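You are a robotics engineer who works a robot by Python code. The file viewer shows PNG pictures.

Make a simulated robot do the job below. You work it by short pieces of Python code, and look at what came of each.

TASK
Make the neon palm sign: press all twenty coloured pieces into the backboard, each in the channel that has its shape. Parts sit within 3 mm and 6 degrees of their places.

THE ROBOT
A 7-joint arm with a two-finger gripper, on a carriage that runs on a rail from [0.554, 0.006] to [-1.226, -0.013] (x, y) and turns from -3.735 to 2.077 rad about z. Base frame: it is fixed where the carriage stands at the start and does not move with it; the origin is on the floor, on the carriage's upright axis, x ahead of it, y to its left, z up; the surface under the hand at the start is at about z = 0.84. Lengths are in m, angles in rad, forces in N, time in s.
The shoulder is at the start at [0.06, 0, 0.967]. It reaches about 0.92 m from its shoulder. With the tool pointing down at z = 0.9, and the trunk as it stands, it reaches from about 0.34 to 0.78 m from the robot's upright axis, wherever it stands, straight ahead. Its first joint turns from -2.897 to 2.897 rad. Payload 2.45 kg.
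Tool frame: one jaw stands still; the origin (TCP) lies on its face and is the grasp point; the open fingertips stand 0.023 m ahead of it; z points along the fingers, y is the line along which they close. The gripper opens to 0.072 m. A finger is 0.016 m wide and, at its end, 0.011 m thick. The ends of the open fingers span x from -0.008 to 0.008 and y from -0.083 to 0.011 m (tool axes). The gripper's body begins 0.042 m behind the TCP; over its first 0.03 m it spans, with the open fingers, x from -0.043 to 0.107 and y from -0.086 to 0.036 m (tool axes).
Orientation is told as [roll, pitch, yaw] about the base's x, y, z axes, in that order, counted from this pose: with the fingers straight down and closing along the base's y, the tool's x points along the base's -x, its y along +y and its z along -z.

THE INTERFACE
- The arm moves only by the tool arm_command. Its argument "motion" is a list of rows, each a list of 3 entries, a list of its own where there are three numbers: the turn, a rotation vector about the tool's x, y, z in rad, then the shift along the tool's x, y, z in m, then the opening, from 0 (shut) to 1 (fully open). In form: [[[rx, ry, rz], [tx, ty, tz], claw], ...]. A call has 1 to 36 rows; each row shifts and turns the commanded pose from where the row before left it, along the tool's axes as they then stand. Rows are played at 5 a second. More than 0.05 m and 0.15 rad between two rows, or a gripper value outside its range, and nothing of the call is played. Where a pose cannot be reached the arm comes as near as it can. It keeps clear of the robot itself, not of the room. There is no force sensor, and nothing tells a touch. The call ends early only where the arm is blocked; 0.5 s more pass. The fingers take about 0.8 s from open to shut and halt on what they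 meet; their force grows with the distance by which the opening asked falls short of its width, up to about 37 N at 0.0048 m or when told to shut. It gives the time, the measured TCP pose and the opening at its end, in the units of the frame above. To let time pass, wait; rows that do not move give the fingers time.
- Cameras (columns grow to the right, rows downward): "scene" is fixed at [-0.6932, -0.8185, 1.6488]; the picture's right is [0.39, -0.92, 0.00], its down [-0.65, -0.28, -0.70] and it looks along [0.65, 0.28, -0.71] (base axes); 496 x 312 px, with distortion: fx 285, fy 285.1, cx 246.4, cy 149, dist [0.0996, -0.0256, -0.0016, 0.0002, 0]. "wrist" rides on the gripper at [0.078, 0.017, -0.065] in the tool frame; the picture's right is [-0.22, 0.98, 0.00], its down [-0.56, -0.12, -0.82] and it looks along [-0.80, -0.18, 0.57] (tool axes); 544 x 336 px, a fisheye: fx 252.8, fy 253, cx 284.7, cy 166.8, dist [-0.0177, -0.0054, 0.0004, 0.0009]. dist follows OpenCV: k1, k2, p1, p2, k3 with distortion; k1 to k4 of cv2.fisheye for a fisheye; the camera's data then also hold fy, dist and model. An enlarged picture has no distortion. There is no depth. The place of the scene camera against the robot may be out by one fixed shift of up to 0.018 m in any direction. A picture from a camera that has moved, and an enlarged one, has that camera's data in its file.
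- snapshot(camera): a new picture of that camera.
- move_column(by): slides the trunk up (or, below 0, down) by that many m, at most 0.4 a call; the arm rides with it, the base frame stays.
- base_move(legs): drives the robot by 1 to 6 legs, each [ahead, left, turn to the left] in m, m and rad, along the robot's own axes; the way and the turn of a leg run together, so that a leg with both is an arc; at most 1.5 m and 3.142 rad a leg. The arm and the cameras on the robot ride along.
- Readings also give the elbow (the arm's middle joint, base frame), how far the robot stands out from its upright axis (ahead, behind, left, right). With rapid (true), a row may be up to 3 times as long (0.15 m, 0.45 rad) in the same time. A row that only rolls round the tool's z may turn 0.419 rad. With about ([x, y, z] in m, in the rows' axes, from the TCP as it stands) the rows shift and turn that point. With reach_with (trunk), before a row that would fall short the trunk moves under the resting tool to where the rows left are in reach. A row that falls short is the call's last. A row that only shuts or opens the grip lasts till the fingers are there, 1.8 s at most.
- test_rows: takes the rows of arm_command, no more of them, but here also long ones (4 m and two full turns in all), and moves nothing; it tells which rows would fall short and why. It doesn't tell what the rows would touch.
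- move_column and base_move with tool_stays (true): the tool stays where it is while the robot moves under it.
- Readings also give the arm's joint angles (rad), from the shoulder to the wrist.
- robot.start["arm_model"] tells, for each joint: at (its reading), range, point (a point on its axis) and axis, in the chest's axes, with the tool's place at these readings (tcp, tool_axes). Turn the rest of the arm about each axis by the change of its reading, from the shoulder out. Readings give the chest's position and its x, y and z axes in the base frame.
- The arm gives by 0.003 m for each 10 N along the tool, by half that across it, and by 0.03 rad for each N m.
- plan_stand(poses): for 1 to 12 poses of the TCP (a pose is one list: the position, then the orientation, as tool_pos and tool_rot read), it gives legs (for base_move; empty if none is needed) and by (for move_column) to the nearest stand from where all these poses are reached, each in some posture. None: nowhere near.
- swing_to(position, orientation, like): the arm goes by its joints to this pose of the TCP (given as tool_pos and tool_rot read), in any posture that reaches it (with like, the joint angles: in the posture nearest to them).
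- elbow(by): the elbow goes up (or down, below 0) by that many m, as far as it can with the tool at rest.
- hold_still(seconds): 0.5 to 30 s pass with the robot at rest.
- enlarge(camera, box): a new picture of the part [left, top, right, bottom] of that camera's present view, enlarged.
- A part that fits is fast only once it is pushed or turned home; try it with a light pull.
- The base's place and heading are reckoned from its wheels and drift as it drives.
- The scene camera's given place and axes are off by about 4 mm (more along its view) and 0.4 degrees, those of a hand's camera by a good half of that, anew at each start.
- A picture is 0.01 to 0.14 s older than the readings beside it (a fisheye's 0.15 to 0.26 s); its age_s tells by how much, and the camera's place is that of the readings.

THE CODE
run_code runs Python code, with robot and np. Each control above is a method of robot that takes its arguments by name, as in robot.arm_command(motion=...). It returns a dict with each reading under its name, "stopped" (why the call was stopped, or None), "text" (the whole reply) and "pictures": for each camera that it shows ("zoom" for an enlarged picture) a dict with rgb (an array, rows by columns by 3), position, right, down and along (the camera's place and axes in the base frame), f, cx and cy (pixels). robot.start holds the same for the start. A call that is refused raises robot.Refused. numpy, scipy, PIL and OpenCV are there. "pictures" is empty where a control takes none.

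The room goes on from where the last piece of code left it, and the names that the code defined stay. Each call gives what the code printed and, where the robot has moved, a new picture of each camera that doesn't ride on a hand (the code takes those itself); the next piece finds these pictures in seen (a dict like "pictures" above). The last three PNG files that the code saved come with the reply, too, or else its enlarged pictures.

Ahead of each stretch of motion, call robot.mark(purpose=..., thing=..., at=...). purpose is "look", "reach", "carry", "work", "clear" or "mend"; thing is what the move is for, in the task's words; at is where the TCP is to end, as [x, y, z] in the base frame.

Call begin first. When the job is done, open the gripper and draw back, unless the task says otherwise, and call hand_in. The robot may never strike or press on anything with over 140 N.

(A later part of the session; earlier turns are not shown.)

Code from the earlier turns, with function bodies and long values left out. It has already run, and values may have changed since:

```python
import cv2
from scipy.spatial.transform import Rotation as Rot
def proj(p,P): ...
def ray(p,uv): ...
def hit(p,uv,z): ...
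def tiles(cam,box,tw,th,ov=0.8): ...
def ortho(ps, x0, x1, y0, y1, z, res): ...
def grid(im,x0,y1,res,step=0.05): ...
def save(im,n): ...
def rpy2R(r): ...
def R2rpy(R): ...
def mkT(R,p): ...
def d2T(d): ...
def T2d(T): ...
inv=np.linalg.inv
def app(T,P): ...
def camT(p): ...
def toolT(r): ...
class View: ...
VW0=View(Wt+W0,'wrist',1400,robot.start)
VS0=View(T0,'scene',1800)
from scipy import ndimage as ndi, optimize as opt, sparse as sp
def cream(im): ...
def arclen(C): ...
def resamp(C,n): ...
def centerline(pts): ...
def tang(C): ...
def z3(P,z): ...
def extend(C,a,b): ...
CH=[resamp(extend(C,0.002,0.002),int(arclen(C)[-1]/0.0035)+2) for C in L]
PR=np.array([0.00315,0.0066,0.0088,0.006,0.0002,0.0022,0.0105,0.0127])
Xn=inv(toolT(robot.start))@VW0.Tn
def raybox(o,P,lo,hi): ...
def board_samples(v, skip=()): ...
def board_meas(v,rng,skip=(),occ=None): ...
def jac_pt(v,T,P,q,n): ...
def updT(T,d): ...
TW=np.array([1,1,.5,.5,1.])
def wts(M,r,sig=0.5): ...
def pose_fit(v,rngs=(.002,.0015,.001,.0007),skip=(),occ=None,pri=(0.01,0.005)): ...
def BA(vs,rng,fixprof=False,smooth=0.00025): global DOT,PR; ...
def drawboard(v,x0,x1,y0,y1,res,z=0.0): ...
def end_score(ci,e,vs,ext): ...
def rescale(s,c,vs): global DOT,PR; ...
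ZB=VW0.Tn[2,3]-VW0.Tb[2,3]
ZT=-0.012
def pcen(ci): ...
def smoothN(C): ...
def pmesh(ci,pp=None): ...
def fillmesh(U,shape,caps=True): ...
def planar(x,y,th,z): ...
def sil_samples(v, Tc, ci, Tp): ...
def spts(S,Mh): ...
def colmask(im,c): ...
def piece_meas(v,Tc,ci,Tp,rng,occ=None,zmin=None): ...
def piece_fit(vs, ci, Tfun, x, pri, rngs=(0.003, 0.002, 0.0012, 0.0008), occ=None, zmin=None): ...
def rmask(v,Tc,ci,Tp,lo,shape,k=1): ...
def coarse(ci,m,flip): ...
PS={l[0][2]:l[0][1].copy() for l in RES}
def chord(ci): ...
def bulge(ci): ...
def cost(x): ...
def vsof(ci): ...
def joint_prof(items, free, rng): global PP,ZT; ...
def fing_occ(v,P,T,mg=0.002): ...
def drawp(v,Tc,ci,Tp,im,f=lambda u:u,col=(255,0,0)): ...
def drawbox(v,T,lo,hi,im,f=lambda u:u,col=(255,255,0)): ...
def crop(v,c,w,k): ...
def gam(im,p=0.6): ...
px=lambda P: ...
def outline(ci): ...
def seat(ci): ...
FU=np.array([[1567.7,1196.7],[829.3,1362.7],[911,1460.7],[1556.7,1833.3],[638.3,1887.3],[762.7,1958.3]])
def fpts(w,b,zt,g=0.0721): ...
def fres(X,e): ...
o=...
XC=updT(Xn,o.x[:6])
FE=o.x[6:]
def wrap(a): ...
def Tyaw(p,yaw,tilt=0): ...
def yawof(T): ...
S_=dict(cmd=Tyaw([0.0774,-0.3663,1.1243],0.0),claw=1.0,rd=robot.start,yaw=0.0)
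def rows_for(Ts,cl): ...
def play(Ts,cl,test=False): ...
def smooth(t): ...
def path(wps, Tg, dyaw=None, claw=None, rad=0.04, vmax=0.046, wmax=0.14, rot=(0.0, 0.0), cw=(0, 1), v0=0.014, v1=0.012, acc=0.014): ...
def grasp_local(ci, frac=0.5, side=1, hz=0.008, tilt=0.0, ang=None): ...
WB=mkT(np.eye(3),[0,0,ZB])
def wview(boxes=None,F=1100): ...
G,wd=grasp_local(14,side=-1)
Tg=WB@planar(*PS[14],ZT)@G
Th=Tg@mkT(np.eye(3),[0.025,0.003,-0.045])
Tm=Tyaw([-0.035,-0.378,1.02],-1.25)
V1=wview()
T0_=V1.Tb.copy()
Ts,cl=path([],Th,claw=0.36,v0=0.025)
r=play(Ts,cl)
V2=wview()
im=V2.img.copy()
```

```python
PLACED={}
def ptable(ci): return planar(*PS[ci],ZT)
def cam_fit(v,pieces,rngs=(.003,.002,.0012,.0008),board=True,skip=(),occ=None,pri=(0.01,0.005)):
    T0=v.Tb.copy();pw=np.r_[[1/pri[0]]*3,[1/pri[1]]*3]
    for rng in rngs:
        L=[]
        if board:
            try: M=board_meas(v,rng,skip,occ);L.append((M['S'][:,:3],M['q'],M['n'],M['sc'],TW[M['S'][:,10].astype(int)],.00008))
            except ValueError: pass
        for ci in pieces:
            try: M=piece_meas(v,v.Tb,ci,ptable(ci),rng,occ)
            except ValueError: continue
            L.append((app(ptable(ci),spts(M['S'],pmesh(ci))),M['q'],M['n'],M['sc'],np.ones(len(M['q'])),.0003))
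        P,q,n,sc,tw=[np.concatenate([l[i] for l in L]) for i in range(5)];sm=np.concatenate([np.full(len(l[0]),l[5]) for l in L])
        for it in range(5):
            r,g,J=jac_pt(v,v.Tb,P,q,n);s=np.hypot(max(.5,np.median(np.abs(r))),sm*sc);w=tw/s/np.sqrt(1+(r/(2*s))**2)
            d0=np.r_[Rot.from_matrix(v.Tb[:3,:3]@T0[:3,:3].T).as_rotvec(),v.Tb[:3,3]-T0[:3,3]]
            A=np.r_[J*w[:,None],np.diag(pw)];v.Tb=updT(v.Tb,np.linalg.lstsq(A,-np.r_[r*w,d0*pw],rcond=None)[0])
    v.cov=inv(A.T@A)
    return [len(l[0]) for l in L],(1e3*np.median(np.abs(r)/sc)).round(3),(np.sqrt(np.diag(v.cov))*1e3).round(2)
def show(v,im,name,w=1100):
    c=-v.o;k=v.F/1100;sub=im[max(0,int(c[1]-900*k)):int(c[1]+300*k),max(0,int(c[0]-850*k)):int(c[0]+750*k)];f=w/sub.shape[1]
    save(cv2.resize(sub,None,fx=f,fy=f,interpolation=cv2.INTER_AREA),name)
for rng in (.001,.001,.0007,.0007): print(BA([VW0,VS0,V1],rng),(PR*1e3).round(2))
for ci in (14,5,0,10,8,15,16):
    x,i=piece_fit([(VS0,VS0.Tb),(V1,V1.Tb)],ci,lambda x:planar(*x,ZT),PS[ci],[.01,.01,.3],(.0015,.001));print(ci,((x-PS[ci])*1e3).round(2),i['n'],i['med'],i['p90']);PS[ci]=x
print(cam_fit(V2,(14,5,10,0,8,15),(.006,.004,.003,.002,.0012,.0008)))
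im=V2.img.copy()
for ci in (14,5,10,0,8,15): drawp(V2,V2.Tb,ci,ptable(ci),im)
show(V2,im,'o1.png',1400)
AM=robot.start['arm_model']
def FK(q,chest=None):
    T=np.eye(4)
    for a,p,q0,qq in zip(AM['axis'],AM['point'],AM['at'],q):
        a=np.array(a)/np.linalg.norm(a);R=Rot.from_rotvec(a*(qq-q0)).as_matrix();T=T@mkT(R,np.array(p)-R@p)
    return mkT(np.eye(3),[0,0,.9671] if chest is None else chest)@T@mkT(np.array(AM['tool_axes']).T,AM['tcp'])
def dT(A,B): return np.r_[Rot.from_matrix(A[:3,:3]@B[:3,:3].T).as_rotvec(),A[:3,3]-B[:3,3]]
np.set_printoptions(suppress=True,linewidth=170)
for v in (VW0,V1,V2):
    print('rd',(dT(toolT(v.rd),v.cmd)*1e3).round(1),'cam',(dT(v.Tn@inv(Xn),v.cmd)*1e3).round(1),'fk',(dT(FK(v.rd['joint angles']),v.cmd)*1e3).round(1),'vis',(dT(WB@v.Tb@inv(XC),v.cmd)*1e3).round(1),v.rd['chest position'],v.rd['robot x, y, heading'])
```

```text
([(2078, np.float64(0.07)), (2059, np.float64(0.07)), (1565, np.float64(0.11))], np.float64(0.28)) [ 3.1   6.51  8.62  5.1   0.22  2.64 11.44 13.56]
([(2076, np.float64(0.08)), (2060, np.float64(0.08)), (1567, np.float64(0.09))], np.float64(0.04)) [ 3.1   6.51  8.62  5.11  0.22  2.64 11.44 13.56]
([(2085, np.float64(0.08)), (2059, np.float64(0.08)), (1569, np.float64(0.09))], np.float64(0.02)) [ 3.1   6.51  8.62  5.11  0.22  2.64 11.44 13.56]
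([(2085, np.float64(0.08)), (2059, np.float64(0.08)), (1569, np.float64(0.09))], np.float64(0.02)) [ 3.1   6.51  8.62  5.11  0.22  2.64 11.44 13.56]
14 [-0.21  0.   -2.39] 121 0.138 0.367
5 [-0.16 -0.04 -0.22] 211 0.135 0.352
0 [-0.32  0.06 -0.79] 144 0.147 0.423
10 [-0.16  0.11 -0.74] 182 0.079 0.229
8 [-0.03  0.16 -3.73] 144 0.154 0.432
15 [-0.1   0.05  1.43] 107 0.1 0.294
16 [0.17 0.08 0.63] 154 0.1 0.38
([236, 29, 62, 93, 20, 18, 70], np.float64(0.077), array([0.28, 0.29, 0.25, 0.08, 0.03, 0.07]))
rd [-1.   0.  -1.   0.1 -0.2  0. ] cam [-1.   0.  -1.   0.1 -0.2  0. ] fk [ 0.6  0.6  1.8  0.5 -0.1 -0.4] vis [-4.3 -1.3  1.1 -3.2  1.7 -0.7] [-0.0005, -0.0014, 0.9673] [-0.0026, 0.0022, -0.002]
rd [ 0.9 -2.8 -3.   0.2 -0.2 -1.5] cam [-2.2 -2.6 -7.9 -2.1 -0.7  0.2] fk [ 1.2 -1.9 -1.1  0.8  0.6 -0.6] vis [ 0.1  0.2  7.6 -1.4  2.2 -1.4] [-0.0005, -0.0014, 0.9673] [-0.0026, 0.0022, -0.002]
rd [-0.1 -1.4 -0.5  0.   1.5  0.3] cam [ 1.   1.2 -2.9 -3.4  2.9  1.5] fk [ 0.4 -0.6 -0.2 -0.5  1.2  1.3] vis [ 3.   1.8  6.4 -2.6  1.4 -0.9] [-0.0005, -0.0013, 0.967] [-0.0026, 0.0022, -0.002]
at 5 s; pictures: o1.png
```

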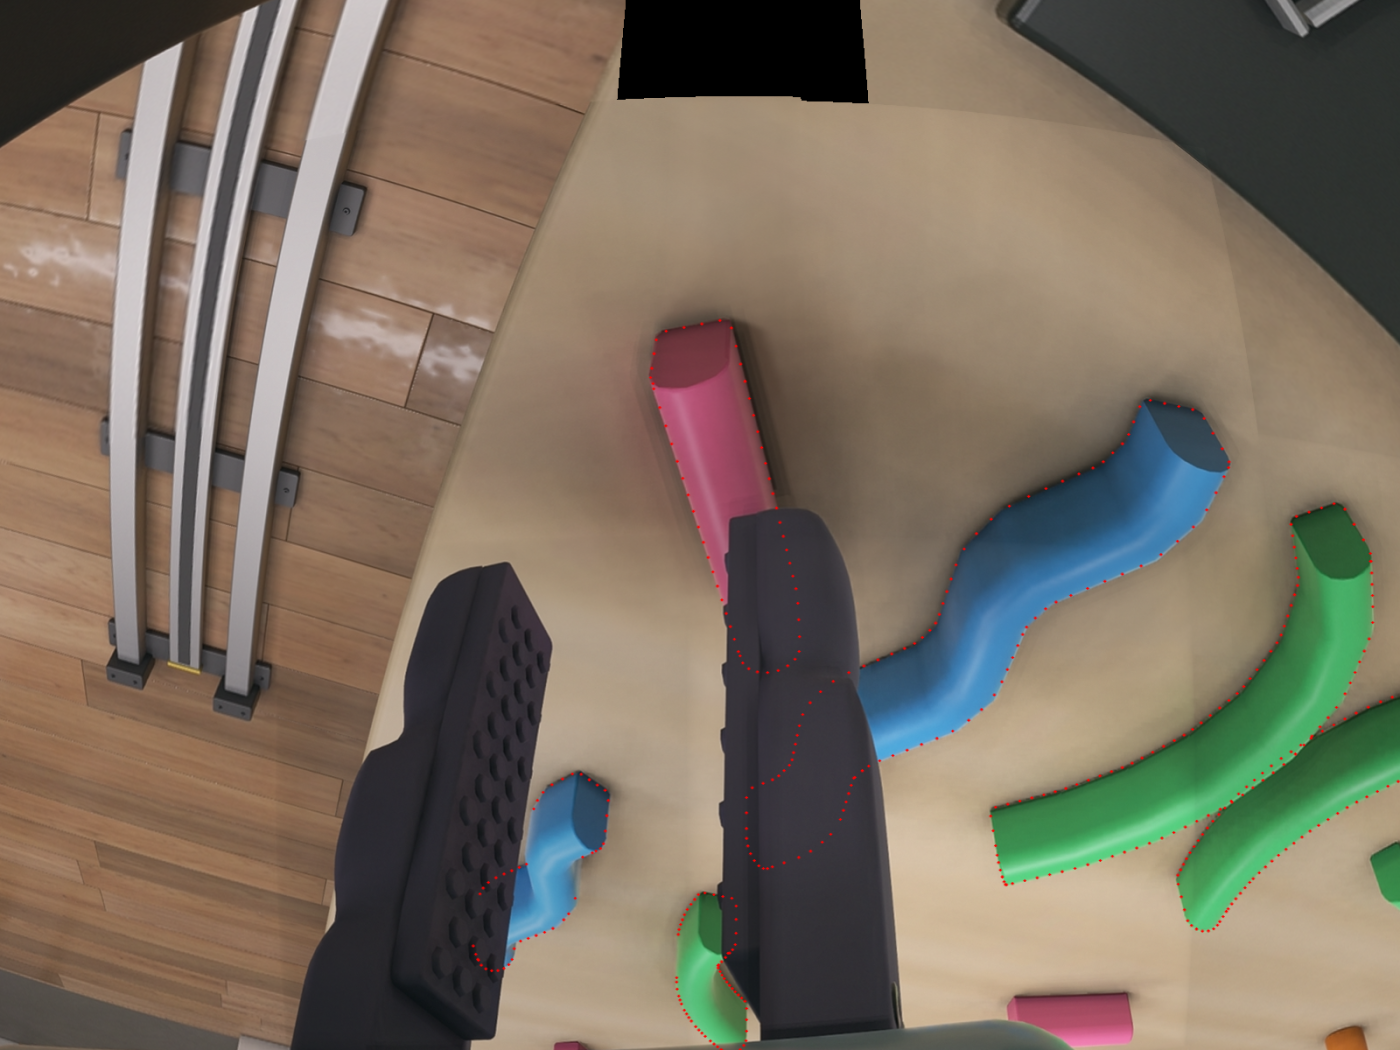

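```python
CAL=[]
def addcal(v,stand,w=1.0):
    d=(dT(toolT(v.rd),v.cmd)+dT(FK(v.rd['joint angles']),v.cmd)*(stand==0))/(3 if stand==0 else 2.5)
    CAL.append(dict(Tt=updT(v.cmd,d),Tb=v.Tb.copy(),stand=stand,w=w,cmd=v.cmd.copy(),rd=toolT(v.rd)))
for v in (VW0,V1,V2): addcal(v,0)
WBS={0:WB.copy()}
def calib(apply=True):
    global XC,WB
    st=sorted(WBS)
    def f(x):
        X=updT(Xn,x[:6]);o=[fres(X,x[7:10])[:14],x[:6]/np.r_[[.004]*3,[.003]*3],[x[6]/.02]]
        for k,s in enumerate(st): o.append(T2d(updT(WBS[s],x[10+6*k:16+6*k]))[:2]/.002)
        for c in CAL:
            k=st.index(c['stand']);Tb=c['Tb'].copy();Tb[:3,3]*=1+x[6]
            o.append(c['w']*dT(updT(WBS[c['stand']],x[10+6*k:16+6*k])@Tb@inv(X),c['Tt'])/np.r_[[.002]*3,[.0006]*3])
        return np.concatenate(o)
    o=opt.least_squares(f,np.r_[np.zeros(7),FE,np.zeros(6*len(st))],x_scale=.001);x=o.x;sd=np.sqrt(np.diag(inv(o.jac.T@o.jac)))
    print('mount',(x[:6]*1e3).round(1),'sd',(sd[:6]*1e3).round(1),'scale',x[6].round(4),sd[6].round(4),'rms',np.sqrt(np.mean(o.fun[-6*len(CAL):].reshape(-1,6)**2,0)).round(2))
    return x
x=calib();print(x[10:]*1e3)
```

```text
mount [ 2.3 -0.7  1.8 -2.3 -0.4 -1.2] sd [1.1 1.2 2.3 0.4 0.3 0.4] scale -0.0044 0.0037 rms [0.63 0.28 1.71 0.93 0.33 0.28]
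[-0.18028467  0.19497786 -5.85485988  4.62034501 -2.81920167  2.27221785]
at 5 s; pictures: none, as the robot has not moved
```

```python
def calib(scale_sd=1e-5):
    global XC,WB,FE
    st=sorted(WBS)
    def f(x):
        X=updT(Xn,x[:6]);o=[fres(X,x[7:10])[:14],x[:6]/np.r_[[.004]*3,[.003]*3],[x[6]/scale_sd]]
        for k,s in enumerate(st): o.append(updT(WBS[s],x[10+6*k:16+6*k])[2,:2]/.002)
        for c in CAL:
            k=st.index(c['stand']);Tb=c['Tb'].copy();Tb[:3,3]*=1+x[6]
            o.append(c['w']*dT(updT(WBS[c['stand']],x[10+6*k:16+6*k])@Tb@inv(X),c['Tt'])/np.r_[[.002,.002,.003],[.0006]*3])
        return np.concatenate(o)
    o=opt.least_squares(f,np.r_[np.zeros(7),FE,np.zeros(6*len(st))],x_scale=.001);x=o.x;sd=np.sqrt(np.diag(inv(o.jac.T@o.jac)+1e-20))
    print('mount',(x[:6]*1e3).round(1),'sd',(sd[:6]*1e3).round(1),'scale',x[6].round(4),sd[6].round(4),'rms',np.sqrt(np.mean(o.fun[-6*len(CAL):].reshape(-1,6)**2,0)).round(2))
    if scale_sd<1e-4:
        XC=updT(Xn,x[:6]);FE=x[7:10]
        for k,s in enumerate(st): WBS[s]=updT(WBS[s],x[10+6*k:16+6*k])
        WB=WBS[st[-1]]
calib();print(WB.round(4))
def tr(x=0,y=0,z=0): return mkT(np.eye(3),[x,y,z])
def local_target(v,Tb_tool):
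    # commanded pose that puts the tool at Tb_tool (board frame), using the error seen in view v
    e=dT(v.cmd,WB@v.Tb@inv(XC));return updT(WB@Tb_tool,e),e
x,i=piece_fit([(VS0,VS0.Tb),(V1,V1.Tb),(V2,V2.Tb)],14,lambda x:planar(*x,ZT),PS[14],[.01,.01,.3],(.001,));PS[14]=x
Tg,e=local_target(V2,ptable(14)@G);print((e*1e3).round(1),Tg[:3,3])
Ts,cl=path([(Tg@tr(0,.002,-.02))[:3,3]],Tg@tr(0,.002,0),rad=0.015,v1=0.006)
Ts+=[Tg@tr(0,.0004,0)]*2;cl+=[cl[-1],0.0]
r=play(Ts,cl)
V3=wview([[x,y,x+110,y+110] for y in (0,90) for x in (150,240,330)]);V3.cmd=S_['cmd'].copy();V3.Tb=inv(WB)@updT(V3.cmd,-e)@XC
print(cam_fit(V3,(5,10,0,8,15),board=False),(dT(WB@V3.Tb@inv(XC),V3.cmd)*1e3).round(1))
im=V3.img.copy()
for ci in (14,5,10,0,8,15): drawp(V3,V3.Tb,ci,ptable(ci),im)
show(V3,im,'o1.png',1200)
```

```text
mount [ 2.5 -0.7  2.1 -2.4 -0.4 -1.1] sd [1.1 1.2 2.3 0.4 0.3 0.4] scale -0.0 0.0 rms [0.59 0.28 1.14 0.91 0.51 0.65]
[[ 1.      0.0059  0.0004  0.0048]
 [-0.0059  1.      0.0002 -0.0014]
 [-0.0004 -0.0002  1.      0.8526]
 [ 0.      0.      0.      1.    ]]
[-1.  -0.2 -1.2  0.7 -0.8 -0. ] [-0.14822527 -0.41486135  0.86987139]
t 6.4 rows 5 stopped None err mm [1.  0.8 0.3] mrad [ 4.5 -2.8 -5.4] grip 0.0107 q [1.642, 0.609, -0.529, 1.97, 0.264, 0.801, -0.211]
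([58, 29, 0], np.float64(0.072), array([1.68, 2.28, 2.77, 0.46, 0.31, 0.39])) [ 6.1 -0.5 -7.3 -0.9  0.3 -1.4]
at 6 s; pictures: scene, o1.png
```

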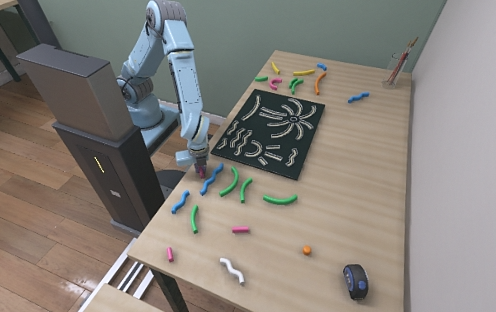

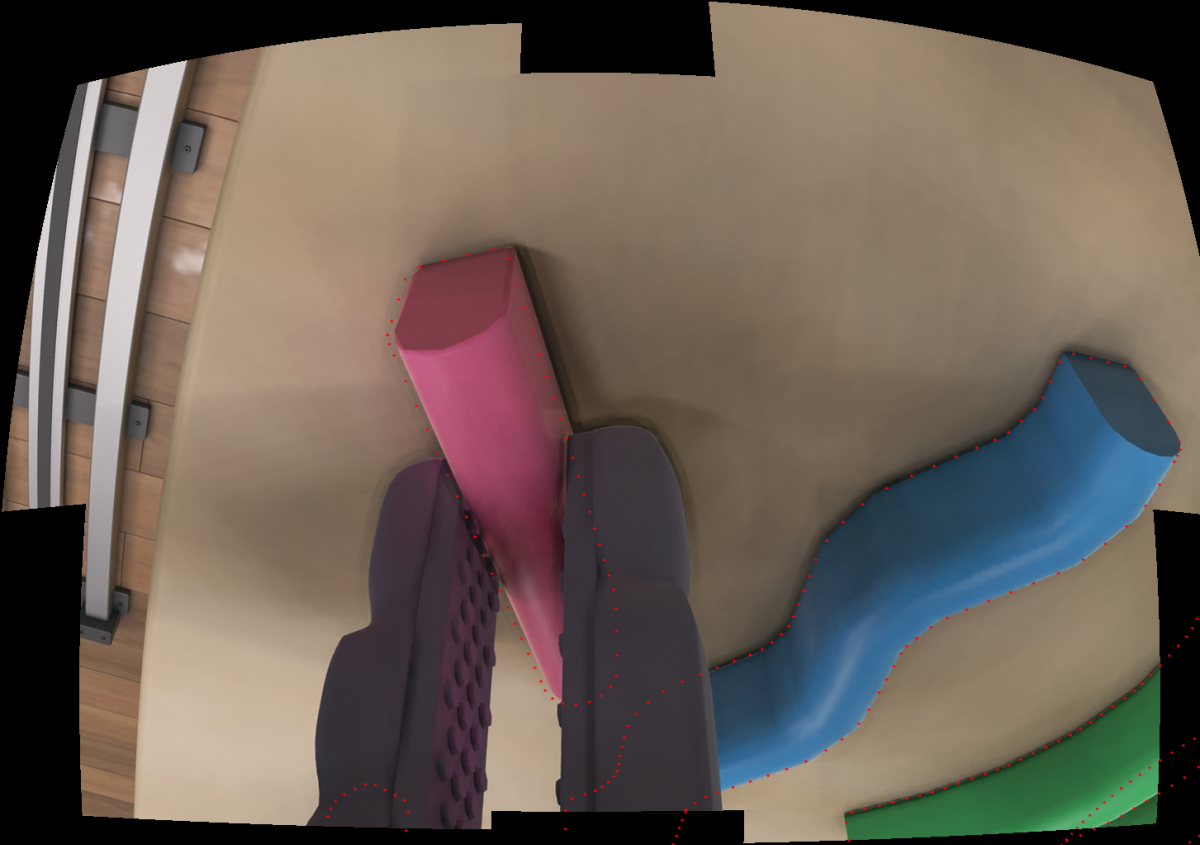

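```python
HOV=0.012
def up(T,h): T=T.copy();T[2,3]+=h;return T
Tp=WB@seat(14)@G
robot.mark(purpose='carry',thing='long pink ray piece',at=Tp[:3,3].tolist())
zc=Tp[2,3]+0.045;A=S_['cmd']
Ts,cl=path([[A[0,3],A[1,3],zc],[Tp[0,3],Tp[1,3],zc]],up(Tp,HOV),rot=(.03,.03),rad=.035,v1=.008)
r=play(Ts,cl)
def hand_T(G,x):
    # piece in the tool frame; x turns it about the pads' contact point and shifts it
    c=tr(0,-.006,.02);return c@d2T(x)@inv(c)@inv(G)
def piece_occ(v,Tc,items,mg=6):
    H,W=v.img.shape[:2];mk=np.zeros((H,W),np.uint8)
    for ci,T in items:
        U=v.proj(app(T,pmesh(ci)[:,::2]),Tc)
        if np.abs(U).max()<20000: mk|=fillmesh(U,(H,W))
    mk=cv2.dilate(mk,np.ones((2*mg+1,2*mg+1),np.uint8))
    def occ(P):
        u=v.proj(P,Tc).round().astype(int);return mk[u[:,1].clip(0,H-1),u[:,0].clip(0,W-1)]>0
    return occ
def measure_held(ci,G,x0=np.zeros(6),zmin=None,v=None,rngs=(.004,.003,.002,.001,.0007),pri=(.03,.02,.03,.002,.001,.0008)):
    if v is None: v=wview();v.cmd=S_['cmd'].copy();v.Tb=inv(WB)@updT(v.cmd,dT(toolT(v.rd),v.cmd)*.6)@XC
    x,i=piece_fit([(v,XC)],ci,lambda x:hand_T(G,x),x0,pri,(.002,.0012,.0008),zmin=zmin)
    Tp=lambda:v.Tb@inv(XC)@hand_T(G,x)
    for rg in (rngs[:-2],rngs[-2:]):
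        v.occ=piece_occ(v,v.Tb,[(ci,Tp())]+[(k,seat(k)) for k in PLACED]);v.skip=tuple(PLACED)
        st=cam_fit(v,(),rg,skip=v.skip,occ=v.occ)
    v.x=x;v.Tp=Tp()
    print('in hand',(x*1e3).round(1),'sd',(i['sd']*1e3).round(1),i['n'],i['med'],'| board',st)
    print('piece vs seat (mrad, mm)',(dT(v.Tp,seat(ci))*1e3).round(1),'tool vis-cmd',(dT(WB@v.Tb@inv(XC),v.cmd)*1e3).round(1))
    return v
def overlay(v,ci,name='o1.png',w=1200):
    im=v.img.copy();S=board_samples(v,tuple(PLACED));S=S[~v.occ(S[:,:3])&~fing_occ(v,S[:,:3],v.Tb)]
    for q in v.proj(S[:,:3],v.Tb): cv2.circle(im,(int(q[0]*16),int(q[1]*16)),22,(0,255,0),-1,cv2.LINE_AA,4)
    drawp(v,v.Tb,ci,v.Tp,im,col=(255,255,0));show(v,im,name,w)
V4=measure_held(14,G);overlay(V4,14)
```

```text
t 8.8 rows 10 stopped None err mm [ 0.4  1.1 -1.8] mrad [-1.9 -2.3  2. ] grip 0.0107 q [1.482, 0.871, -0.314, 1.244, -0.07, 1.251, -0.539]
in hand [-26.8   6.1  -3.9   0.2  -0.   -0.7] sd [10.4 12.5  4.8  0.3  0.2  0.7] 27 0.015 | board ([462], np.float64(0.043), array([0.23, 0.15, 0.11, 0.03, 0.03, 0.03]))
piece vs seat (mrad, mm) [  3.8 -28.2   2.5  -1.2  -0.9  13.3] tool vis-cmd [-0.7 -1.1 -1.4 -1.6 -1.1  0.6]
at 9 s; pictures: scene, o1.png
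```

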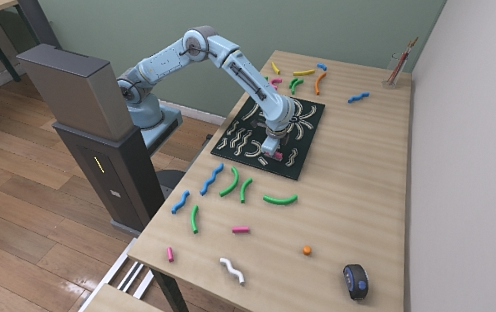

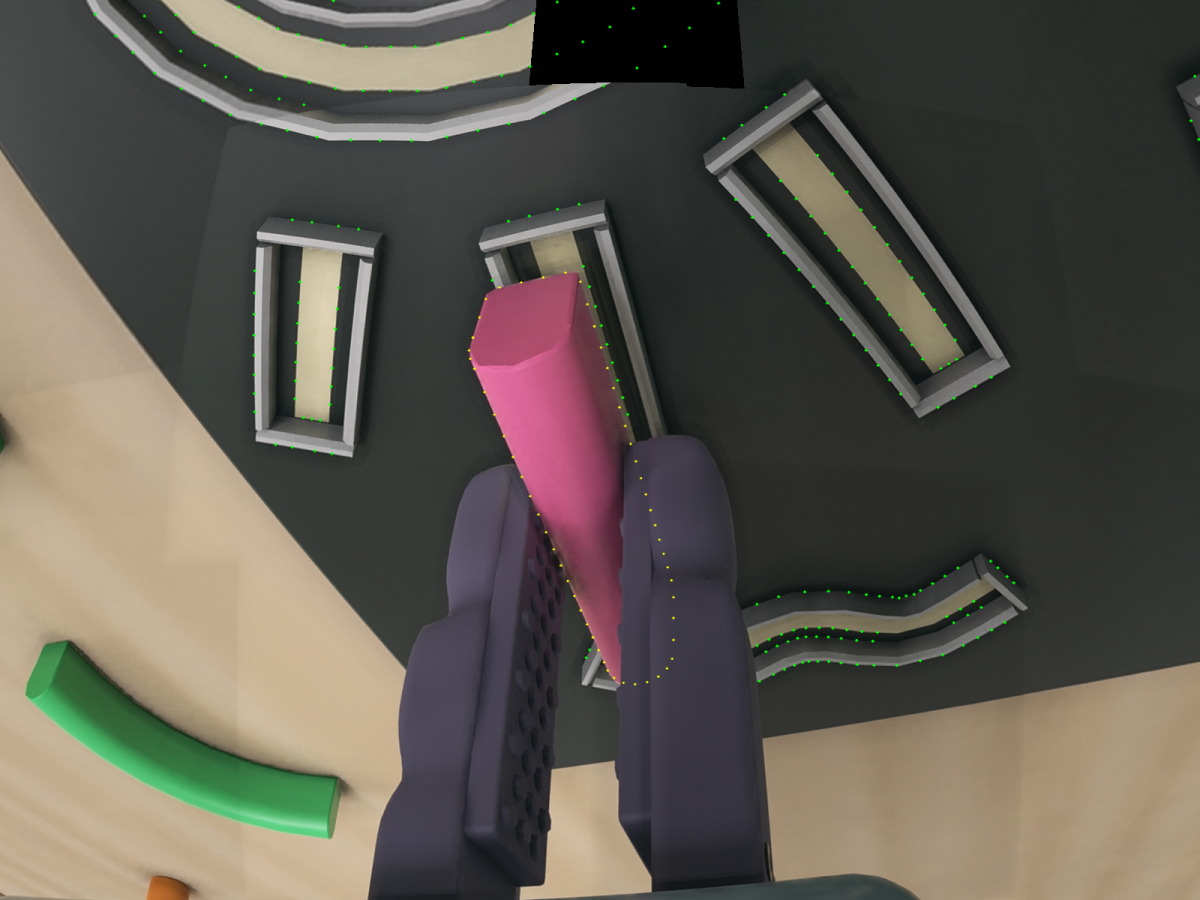

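```python
addcal(V4,0)
def seat_cmd(v,ci,kt=0.0):
    # command that brings the held piece, as seen in v, to its seat
    d=dT(v.Tp,seat(ci));Rc=Rot.from_rotvec(-d[:3]*[kt,kt,1]).as_matrix()
    Tt=v.Tb@inv(XC);Tn=mkT(Rc@Tt[:3,:3],seat(ci)[:3,3]+Rc@(Tt[:3,3]-v.Tp[:3,3]))
    return local_target(v,Tn)[0]
Tc=seat_cmd(V4,14)
robot.mark(purpose='work',thing='long pink ray piece',at=Tc[:3,3].tolist())
r=play([up(Tc,h) for h in (.009,.006,.003,0,-.001)],[0]*5)
V5=measure_held(14,G,V4.x,zmin=.0065);overlay(V5,14)
```

```text
t 10.0 rows 5 stopped None err mm [-0.6 -0.8  2.1] mrad [ 1.1 -2.5  3.5] grip 0.0107 q [1.48, 0.885, -0.312, 1.251, -0.063, 1.232, -0.532]
in hand [-17.9   8.9  -2.2   0.2  -0.   -0.7] sd [24.2 18.4  7.5  0.6  0.3  0.8] 14 0.007 | board ([405], np.float64(0.044), array([0.24, 0.17, 0.12, 0.03, 0.03, 0.02]))
piece vs seat (mrad, mm) [  8.5 -17.4  -0.5  -0.3   0.   -0.1] tool vis-cmd [ 0.7  1.1 -0.2 -1.6 -1.2  1.5]
at 10 s; pictures: scene, o1.png
```

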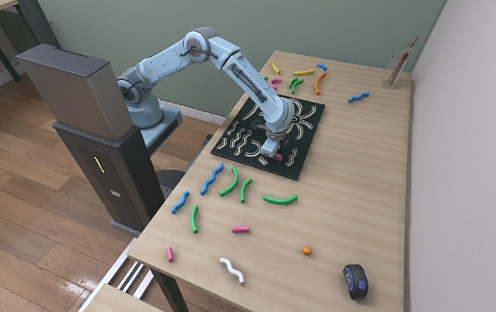

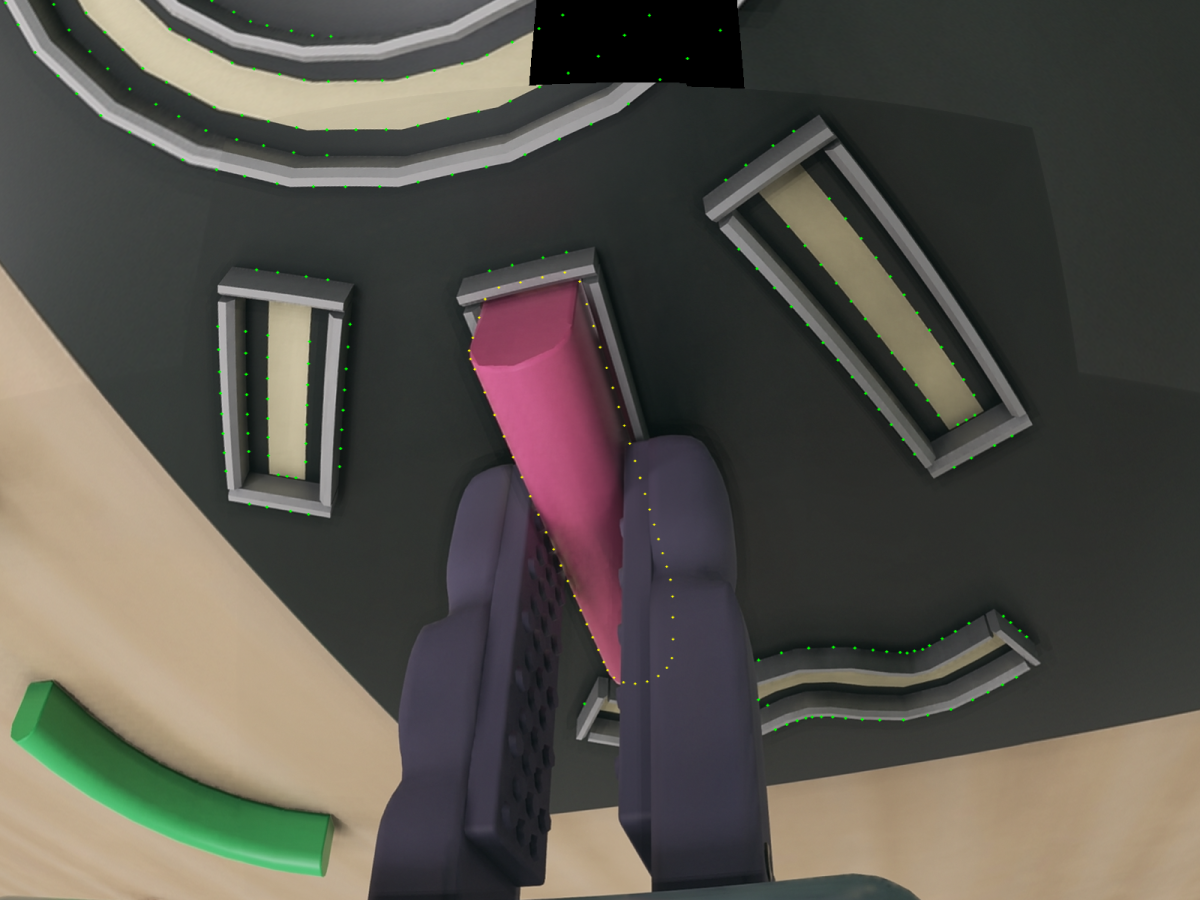

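```python
r=play([up(Tc,h) for h in (-.004,-.007,-.007)],[0]*3)
V6=measure_held(14,G,V4.x,zmin=.0065);overlay(V6,14)
for v in (V4,V5,V6): print((dT(v.Tb@inv(XC),seat(14)@G)*1e3).round(2))
```

```text
t 10.7 rows 3 stopped None err mm [-0.5 -0.8  8.1] mrad [-0.9 -2.4  3.5] grip 0.0107 q [1.48, 0.887, -0.312, 1.25, -0.061, 1.232, -0.532]
in hand [-17.7   9.   -2.1   0.2  -0.   -0.7] sd [24.2 18.4  7.5  0.6  0.3  0.8] 14 0.007 | board ([404], np.float64(0.042), array([0.24, 0.17, 0.12, 0.03, 0.03, 0.02]))
piece vs seat (mrad, mm) [  9.3 -16.3  -0.6  -0.3   0.   -0.1] tool vis-cmd [ 1.4  1.9 -0.1 -1.6 -1.2  7.5]
[-0.69 -1.07 -1.37 -1.56 -1.1  12.56]
[ 0.64  1.07 -2.77 -0.42 -0.28 -0.76]
[ 1.39  1.87 -2.66 -0.4  -0.31 -0.78]
at 11 s; pictures: scene, o1.png
```

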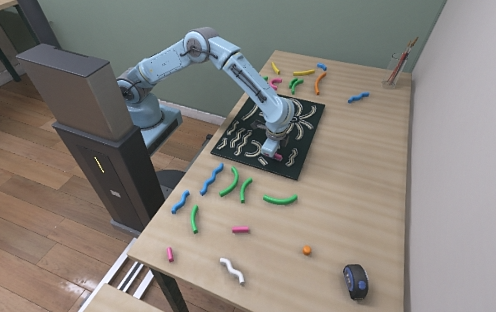

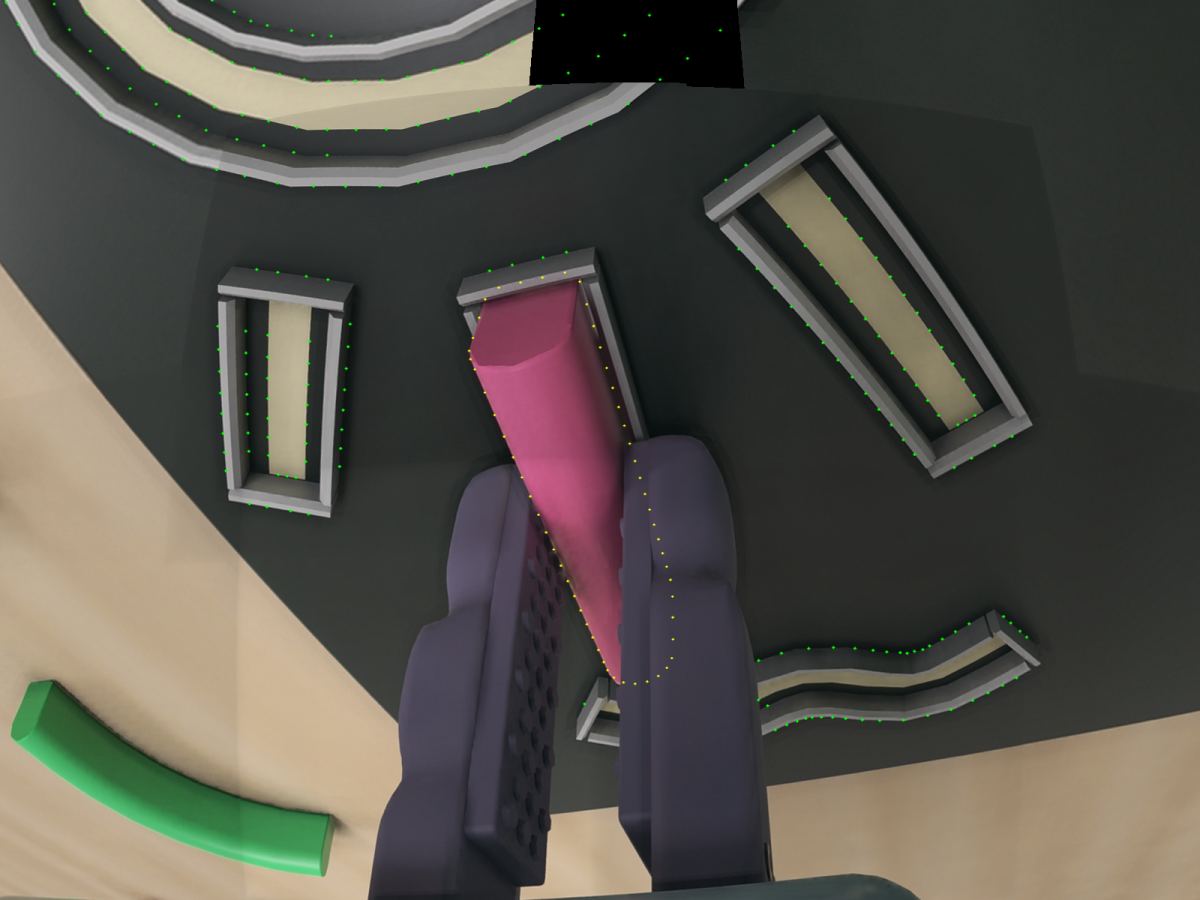

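```python
r=play([up(Tc,h) for h in (-.002,.0013,.0013)],[0]*3)
V7=measure_held(14,G,V4.x,zmin=.0065)
print((dT(V7.Tb@inv(XC),seat(14)@G)*1e3).round(2))
```

```text
t 11.4 rows 3 stopped None err mm [-0.6 -0.8 -0.2] mrad [-0.9 -2.4  3.5] grip 0.0107 q [1.48, 0.883, -0.312, 1.253, -0.061, 1.232, -0.532]
in hand [-16.9   9.2  -1.7   0.2  -0.   -0.7] sd [24.2 18.4  7.5  0.6  0.3  0.8] 14 0.006 | board ([405], np.float64(0.043), array([0.24, 0.17, 0.12, 0.03, 0.03, 0.02]))
piece vs seat (mrad, mm) [  9.8 -16.3  -0.6  -0.3  -0.   -0.1] tool vis-cmd [ 1.6  1.1  0.3 -1.7 -1.2 -0.8]
[ 1.57  1.08 -2.21 -0.44 -0.33 -0.78]
at 11 s; pictures: scene, 164_zoom.png, 165_zoom.png, 166_zoom.png
```

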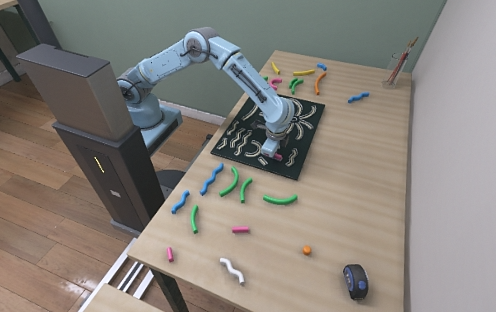

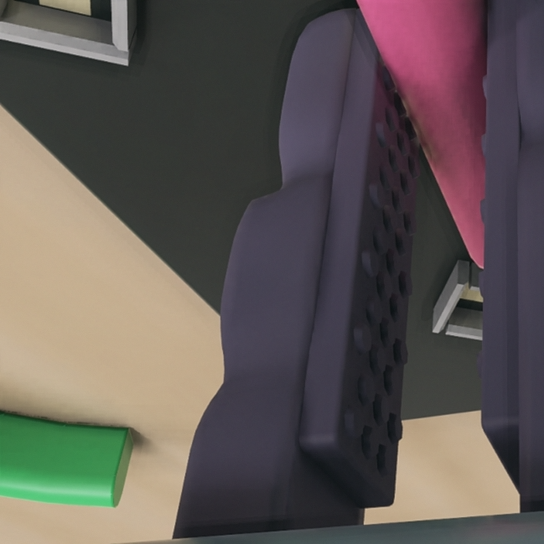

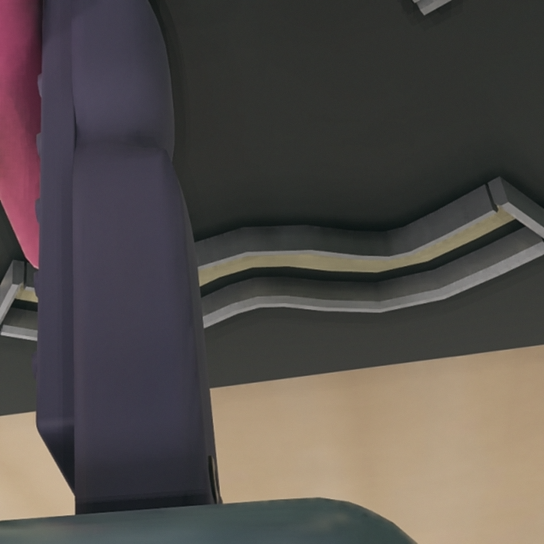

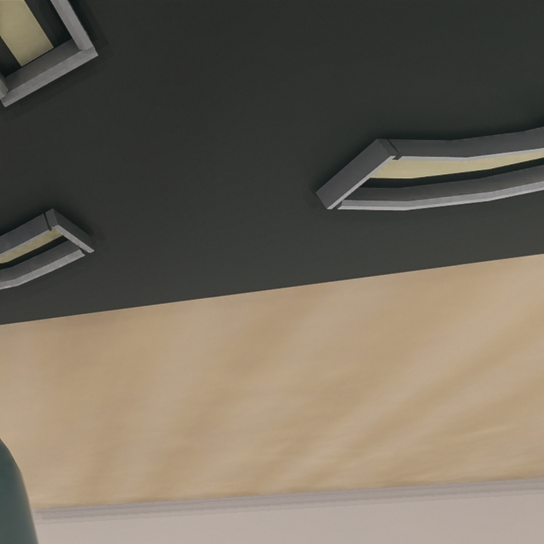

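```python
r=play([up(Tc,.0027)]*2,[0]*2)
V8=measure_held(14,G,V4.x,zmin=.0065)
print((dT(V8.Tb@inv(XC),seat(14)@G)*1e3).round(2));overlay(V8,14,w=700)
```

```text
t 11.9 rows 2 stopped None err mm [-0.6 -0.8 -1.6] mrad [ 1.  -3.5  3.5] grip 0.0107 q [1.48, 0.883, -0.312, 1.253, -0.061, 1.232, -0.534]
in hand [-17.1   9.1  -1.6   0.2  -0.   -0.7] sd [24.2 18.4  7.4  0.6  0.3  0.8] 14 0.009 | board ([407], np.float64(0.046), array([0.24, 0.17, 0.12, 0.03, 0.03, 0.02]))
piece vs seat (mrad, mm) [  9.7 -17.   -0.5  -0.3  -0.   -0.1] tool vis-cmd [ 1.6  0.6  0.5 -1.7 -1.2 -2.2]
[ 1.62  0.57 -2.04 -0.45 -0.33 -0.77]
at 12 s; pictures: scene, o1.png
```

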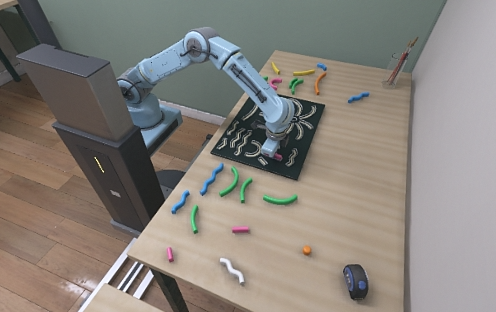

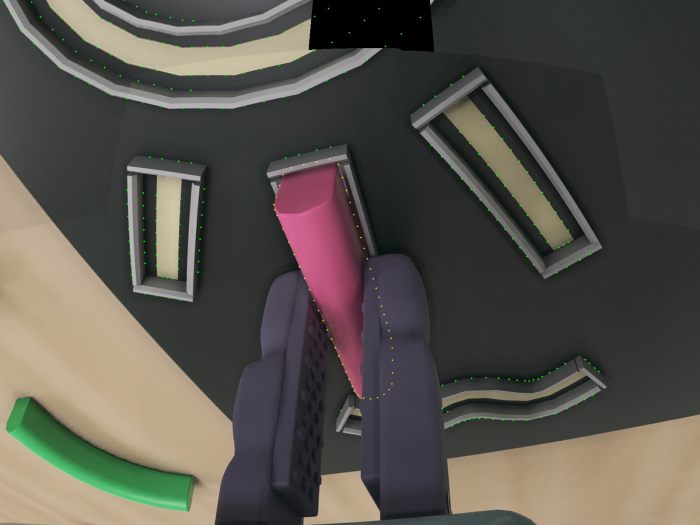

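```python
PLACED[14]=True
def boxdist(Q,lo,hi): return np.linalg.norm(np.maximum(np.maximum(lo-Q,Q-hi),0),axis=-1).min()
def clear(Tt,g,obst):
    best=(1,None)
    for k,T in obst:
        Q=app(inv(Tt)@T,pmesh(k).reshape(-1,3))
        for nm,lo,hi in (('F',[-.008,0,-.04],[.008,.0135,.023]),('M',[-.008,-g-.0135,-.04],[.008,-g,.023]),('B',[-.043,-.086,-.072],[.107,.036,-.042])):
            d=boxdist(Q,np.array(lo),np.array(hi))
            if d<best[0]: best=(d,nm+str(k))
    return round(best[0]*1e3,1),best[1]
ORDER=[5,0,10,15,8,11,13,18,19,16,17,7,6,12,9,4,2,1,3]
SH={0:(0.06,0),'A':(-0.15,-0.06),'C':(0.38,-0.06)}
done=[14]
for ci in ORDER:
    st=0 if ci in (5,0,10,15,8) else 'A' if ci in (11,13,18,19,16) else 'C'
    if ci==19: done.append(ci);continue
    for fr in ({12:(.5,.27,.73),3:(.5,.375,.125,.625)}.get(ci,(.5,))):
      for side in (1,-1):
        Gx,wd=grasp_local(ci,fr,side);A=ptable(ci)@Gx;B=seat(ci)@Gx
        o1=[(k,ptable(k)) for k in range(20) if k!=ci and k not in done]+[(k,seat(k)) for k in done];o2=[(k,seat(k)) for k in done]
        def uu(T,s):
            d=T[:2,3]-SH[s];return round(np.hypot(*d),3),round((yawof(T)-(np.arctan2(d[1],d[0])+1.52)-1.2)%(-2*np.pi)+1.2,2)
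        print(ci,fr,side,'w',round(wd*1e3,1),'yaw',round(yawof(A),2),round(yawof(B),2),'r,u',*map(float,uu(A,st)),'|',*map(float,uu(B,'C' if ci==16 else st)),'clr',*clear(A@tr(0,.002),wd+.011,o1),*clear(B@tr(0,.001),wd+.006,o2))
    done.append(ci)
```

```text
5 0.5 1 w 13.7 yaw -0.05 0.01 r,u 0.516 0.47 | 0.492 0.12 clr 38.3 M10 56.9 B14
5 0.5 -1 w 13.7 yaw 3.1 -3.13 r,u 0.528 -2.68 | 0.506 -3.02 clr 44.1 F10 76.1 B14
0 0.5 1 w 13.7 yaw -0.01 0.02 r,u 0.548 0.75 | 0.421 -0.0 clr 16.3 M8 37.6 M5
0 0.5 -1 w 13.7 yaw 3.13 -3.12 r,u 0.558 -2.41 | 0.434 -3.14 clr 23.3 F8 41.4 F5
10 0.5 1 w 11.7 yaw 0.02 0.52 r,u 0.584 0.46 | 0.687 0.15 clr 0.1 M15 202.6 B5
10 0.5 -1 w 11.7 yaw -3.12 -2.62 r,u 0.595 -2.69 | 0.699 -2.99 clr 7.1 F15 191.7 B5
15 0.5 1 w 11.8 yaw -2.99 0.34 r,u 0.632 -2.57 | 0.69 0.21 clr 52.8 B5 77.7 B10
15 0.5 -1 w 11.8 yaw 0.15 -2.81 r,u 0.622 0.58 | 0.701 -2.93 clr 46.8 M16 53.3 B10
8 0.5 1 w 11.9 yaw 0.55 2.21 r,u 0.625 -4.99 | 0.604 -4.22 clr 55.9 B11 53.3 B10
8 0.5 -1 w 11.9 yaw -2.6 -0.93 r,u 0.629 -1.87 | 0.599 -1.1 clr 68.7 B11 56.1 B15
11 0.5 1 w 11.6 yaw 0.75 0.99 r,u 0.524 -4.84 | 0.55 0.84 clr 72.0 B18 9.0 M14
11 0.5 -1 w 11.6 yaw -2.39 -2.15 r,u 0.526 -1.72 | 0.558 -2.32 clr 101.3 B18 12.4 F14
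13 0.5 1 w 11.6 yaw 2.02 2.04 r,u 0.602 -3.94 | 0.588 -4.53 clr 56.6 B16 16.0 F14
13 0.5 -1 w 11.6 yaw -1.13 -1.1 r,u 0.594 -0.81 | 0.587 -1.41 clr 54.8 B18 12.5 M14
18 0.5 1 w 14.0 yaw 1.21 0.01 r,u 0.667 -4.58 | 0.652 -0.21 clr 114.1 B19 16.3 F14
18 0.5 -1 w 14.0 yaw -1.93 -3.13 r,u 0.666 -1.46 | 0.665 -3.35 clr 157.6 B19 13.4 M14
16 0.5 1 w 11.9 yaw 1.95 2.78 r,u 0.659 -4.25 | 0.643 -3.34 clr 83.4 B18 18.2 M10
16 0.5 -1 w 11.9 yaw -1.2 -0.36 r,u 0.654 -1.12 | 0.632 -0.2 clr 114.1 B18 21.8 F10
17 0.5 1 w 12.2 yaw -0.98 1.15 r,u 0.349 -1.27 | 0.65 -4.85 clr 28.4 M7 9.0 F15
17 0.5 -1 w 12.2 yaw 2.16 -1.99 r,u 0.353 -4.38 | 0.653 -1.73 clr 31.5 F7 5.4 M15
7 0.5 1 w 12.7 yaw 3.13 0.01 r,u 0.409 -3.35 | 0.624 0.7 clr 53.3 B6 1.7 M14
7 0.5 -1 w 12.7 yaw -0.01 -3.13 r,u 0.396 -0.22 | 0.634 -2.46 clr 55.0 B9 5.7 F14
6 0.5 1 w 11.6 yaw 0.71 1.63 r,u 0.426 0.18 | 0.507 -4.28 clr 53.3 B4 25.0 F8
6 0.5 -1 w 11.6 yaw -2.43 -1.52 r,u 0.438 -2.97 | 0.503 -1.16 clr 69.1 B4 21.0 M8
12 0.5 1 w 11.7 yaw -0.06 2.75 r,u 0.51 -0.24 | 0.621 -3.11 clr 0.0 F9 22.7 M8
12 0.5 -1 w 11.7 yaw 3.09 -0.39 r,u 0.521 -3.38 | 0.609 0.04 clr 0.0 M9 25.6 M15
12 0.27 1 w 12.1 yaw 0.23 3.04 r,u 0.506 0.1 | 0.618 -2.87 clr 7.1 F9 8.9 M8
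12 0.27 -1 w 12.1 yaw -2.91 -0.11 r,u 0.518 -3.04 | 0.606 0.28 clr 7.1 M9 12.1 F8
12 0.73 1 w 12.4 yaw -0.41 2.39 r,u 0.525 -0.66 | 0.616 -3.42 clr 0.0 F9 32.6 M8
12 0.73 -1 w 12.4 yaw 2.73 -0.75 r,u 0.534 -3.78 | 0.604 -0.28 clr 0.0 M9 36.5 F8
9 0.5 1 w 12.1 yaw 2.99 0.9 r,u 0.508 -3.52 | 0.54 1.11 clr 53.3 B4 18.3 M10
9 0.5 -1 w 12.1 yaw -0.15 -2.24 r,u 0.497 -0.39 | 0.546 -2.05 clr 50.4 B10 21.5 F10
4 0.5 1 w 11.6 yaw 2.19 1.55 r,u 0.573 -4.48 | 0.499 -4.42 clr 53.3 B1 4.4 F6
4 0.5 -1 w 11.6 yaw -0.95 -1.6 r,u 0.571 -1.36 | 0.496 -1.3 clr 53.3 B2 0.6 M6
2 0.5 1 w 12.0 yaw -3.1 0.02 r,u 0.632 -3.35 | 0.412 0.39 clr 61.8 B1 1.9 M4
2 0.5 -1 w 12.0 yaw 0.04 -3.12 r,u 0.62 -0.21 | 0.424 -2.76 clr 95.6 B10 5.9 F4
1 0.5 1 w 13.7 yaw 1.0 0.01 r,u 0.678 0.52 | 0.532 0.88 clr 186.8 B3 30.5 M5
1 0.5 -1 w 13.7 yaw -2.14 -3.13 r,u 0.691 -2.63 | 0.541 -2.28 clr 244.0 B3 34.5 F5
3 0.5 1 w 13.7 yaw -0.66 0.01 r,u 0.808 -0.79 | 0.519 0.76 clr 120.7 B16 0.0 M5
3 0.5 -1 w 13.7 yaw 2.48 -3.13 r,u 0.817 -3.92 | 0.53 -2.4 clr 181.9 B16 0.2 F5
3 0.375 1 w 12.1 yaw -1.1 -0.42 r,u 0.798 -1.22 | 0.525 0.35 clr 103.2 B16 7.0 M5
3 0.375 -1 w 12.1 yaw 2.04 2.72 r,u 0.801 -4.34 | 0.537 -2.8 clr 164.0 B16 10.8 F5
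3 0.125 1 w 12.1 yaw -0.23 0.45 r,u 0.774 -0.32 | 0.548 -5.02 clr 84.9 B16 0.0 M5
3 0.125 -1 w 12.1 yaw 2.91 -2.69 r,u 0.785 -3.45 | 0.552 -1.9 clr 115.6 B16 1.3 M1
3 0.625 1 w 12.1 yaw -0.23 0.45 r,u 0.815 -0.36 | 0.51 1.18 clr 131.9 B16 0.0 M5
3 0.625 -1 w 12.1 yaw 2.91 -2.69 r,u 0.826 -3.5 | 0.515 -1.98 clr 168.6 B16 2.6 F5
at 12 s; pictures: none, as the robot has not moved
```

```python
NAME={0:'middle-length blue wave piece',1:'short blue wave piece',2:'long orange island arc piece',3:'two-crest blue wave piece',4:'long yellow trunk piece',5:'long blue wave piece',6:'short yellow trunk piece',7:'pink sun arc piece',8:'green leaf piece (lower left of the crown)',9:'green leaf piece (short, lower right of the crown)',10:'longest green leaf piece',11:'short pink ray piece',12:'long green leaf piece',13:'middle pink ray piece',14:'long pink ray piece',15:'green leaf piece (upper left of the crown)',16:'green leaf piece (upper right of the crown)',17:'shortest green leaf piece',18:'white bird piece',19:'round orange piece'}
J=dict(ci=14,G=G,wd=wd,stand=0);J['wd']=0.0116
TV={ci:[(VS0,VS0.Tb)] for ci in range(20)}
def loose(ex=()): return [k for k in range(20) if k not in PLACED and k not in ex]
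def target_yaw(T,sh=None):
    sh=np.array(SH[J['stand']] if sh is None else sh);d=T[:2,3]-sh;az=np.arctan2(d[1],d[0])+1.52
    return (yawof(T)-az-1.1)%(-2*np.pi)+1.1+az
def release_rows():
    c=(J['wd']+.006)/.072;A=S_['cmd'];return [A.copy(),up(A@tr(0,.001,0),.004)],[c,c]
def chain(Ts,cl,f):
    keep=dict(S_);S_.update(cmd=Ts[-1],claw=cl[-1])
    try: a,b=f()
    finally: S_.update(keep)
    return Ts+a,cl+b
def checked(Ts,cl):
    t=play(Ts,cl,True)
    if t!='every row is in reach': raise RuntimeError(t)
def reach(ci,frac=.5,side=1,hz=.008,tilt=0.,ang=None,release=True,hov=(.012,.030),op=.025):
    G,wd=grasp_local(ci,frac,side,hz,tilt,ang);Tg=WB@ptable(ci)@G
    Th=Tg@tr(0,.002,0);yw=yawof(Th);Th[:3,3]+=[-hov[0]*np.cos(yw),-hov[0]*np.sin(yw),hov[1]]
    Ts,cl=release_rows() if release else ([S_['cmd']],[S_['claw']]);A=Ts[-1];zc=max(WB[2,3]+.031+.04,A[2,3]);dy=target_yaw(Th)-S_['yaw']
    def f():
        wp=[[A[0,3],A[1,3],zc]] if zc-A[2,3]>.005 else []
        return path(wp+[[Th[0,3],Th[1,3],zc]],Th,dyaw=dy,claw=op/.072,rot=(.022 if wp else 0,.008),cw=(.4,1),rad=.03)
    T2,c2=chain(Ts,cl,f);T2,c2=T2[len(Ts):],c2[len(Ts):];checked(Ts+T2,cl+c2)
    if release:
        robot.mark(purpose='clear',thing=NAME[J['ci']],at=T2[0][:3,3].tolist());play(Ts+T2[:1],cl+c2[:1]);T2,c2=T2[1:],c2[1:]
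    robot.mark(purpose='reach',thing=NAME[ci],at=Tg[:3,3].tolist());r=play(T2,c2)
    J.update(ci=ci,G=G,wd=wd);return look_pick()
def look_pick(v=None,rngs=(.004,.003,.002,.0012,.0008)):
    ci=J['ci']
    if v is None: v=wview();v.cmd=S_['cmd'].copy();v.Tb=inv(WB)@updT(v.cmd,dT(toolT(v.rd),v.cmd)*.6)@XC
    near=[k for k in loose() if np.hypot(*(PS[k][:2]-v.Tb[:2,3]))<.33]
    occ=piece_occ(v,v.Tb,[(k,seat(k)) for k in PLACED],12)
    st=cam_fit(v,near,rngs,skip=tuple(PLACED),occ=occ,pri=(.005,.003))
    x,i=piece_fit([(v,v.Tb)],ci,lambda x:planar(*x,ZT),PS[ci],[.003,.003,.05],(.0015,.001))
    print('cam',st,'tool vis-cmd',(dT(WB@v.Tb@inv(XC),v.cmd)*1e3).round(1));print('piece shift',((x-PS[ci])*1e3).round(2),i['n'],i['tot'],i['med'],i['p90'])
    J['ok']=i['n']>=15 and i['med']<.3 and np.abs((x-PS[ci])[:2]).max()<.002;PS[ci]=x;J['v']=v
    im=v.img.copy()
    for k in near: drawp(v,v.Tb,k,ptable(k),im)
    show(v,im,'o1.png',900);return v
v=reach(5,side=-1)
```

```text
t 13.4 rows 3 stopped None err mm [-2.1 -0.1  0.3] mrad [ 0.1 -2.4 -6.5] grip 0.0175 q [1.478, 0.853, -0.323, 1.234, -0.087, 1.293, -0.543]
t 16.3 rows 12 stopped None err mm [-0.7 -1.7  0.3] mrad [-1.6  3.7 -4.2] grip 0.0247 q [1.503, 0.735, -0.759, 1.723, 0.316, 1.094, 0.391]
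cam ([0, 35, 51, 39, 95, 47, 81, 23], np.float64(0.132), array([0.48, 0.47, 0.31, 0.07, 0.09, 0.09])) tool vis-cmd [ 2.   0.5 -1.3 -2.1 -0.1  0.2]
piece shift [0.02 0.03 2.85] 52 60 0.096 0.51
at 16 s; pictures: scene, o1.png
```

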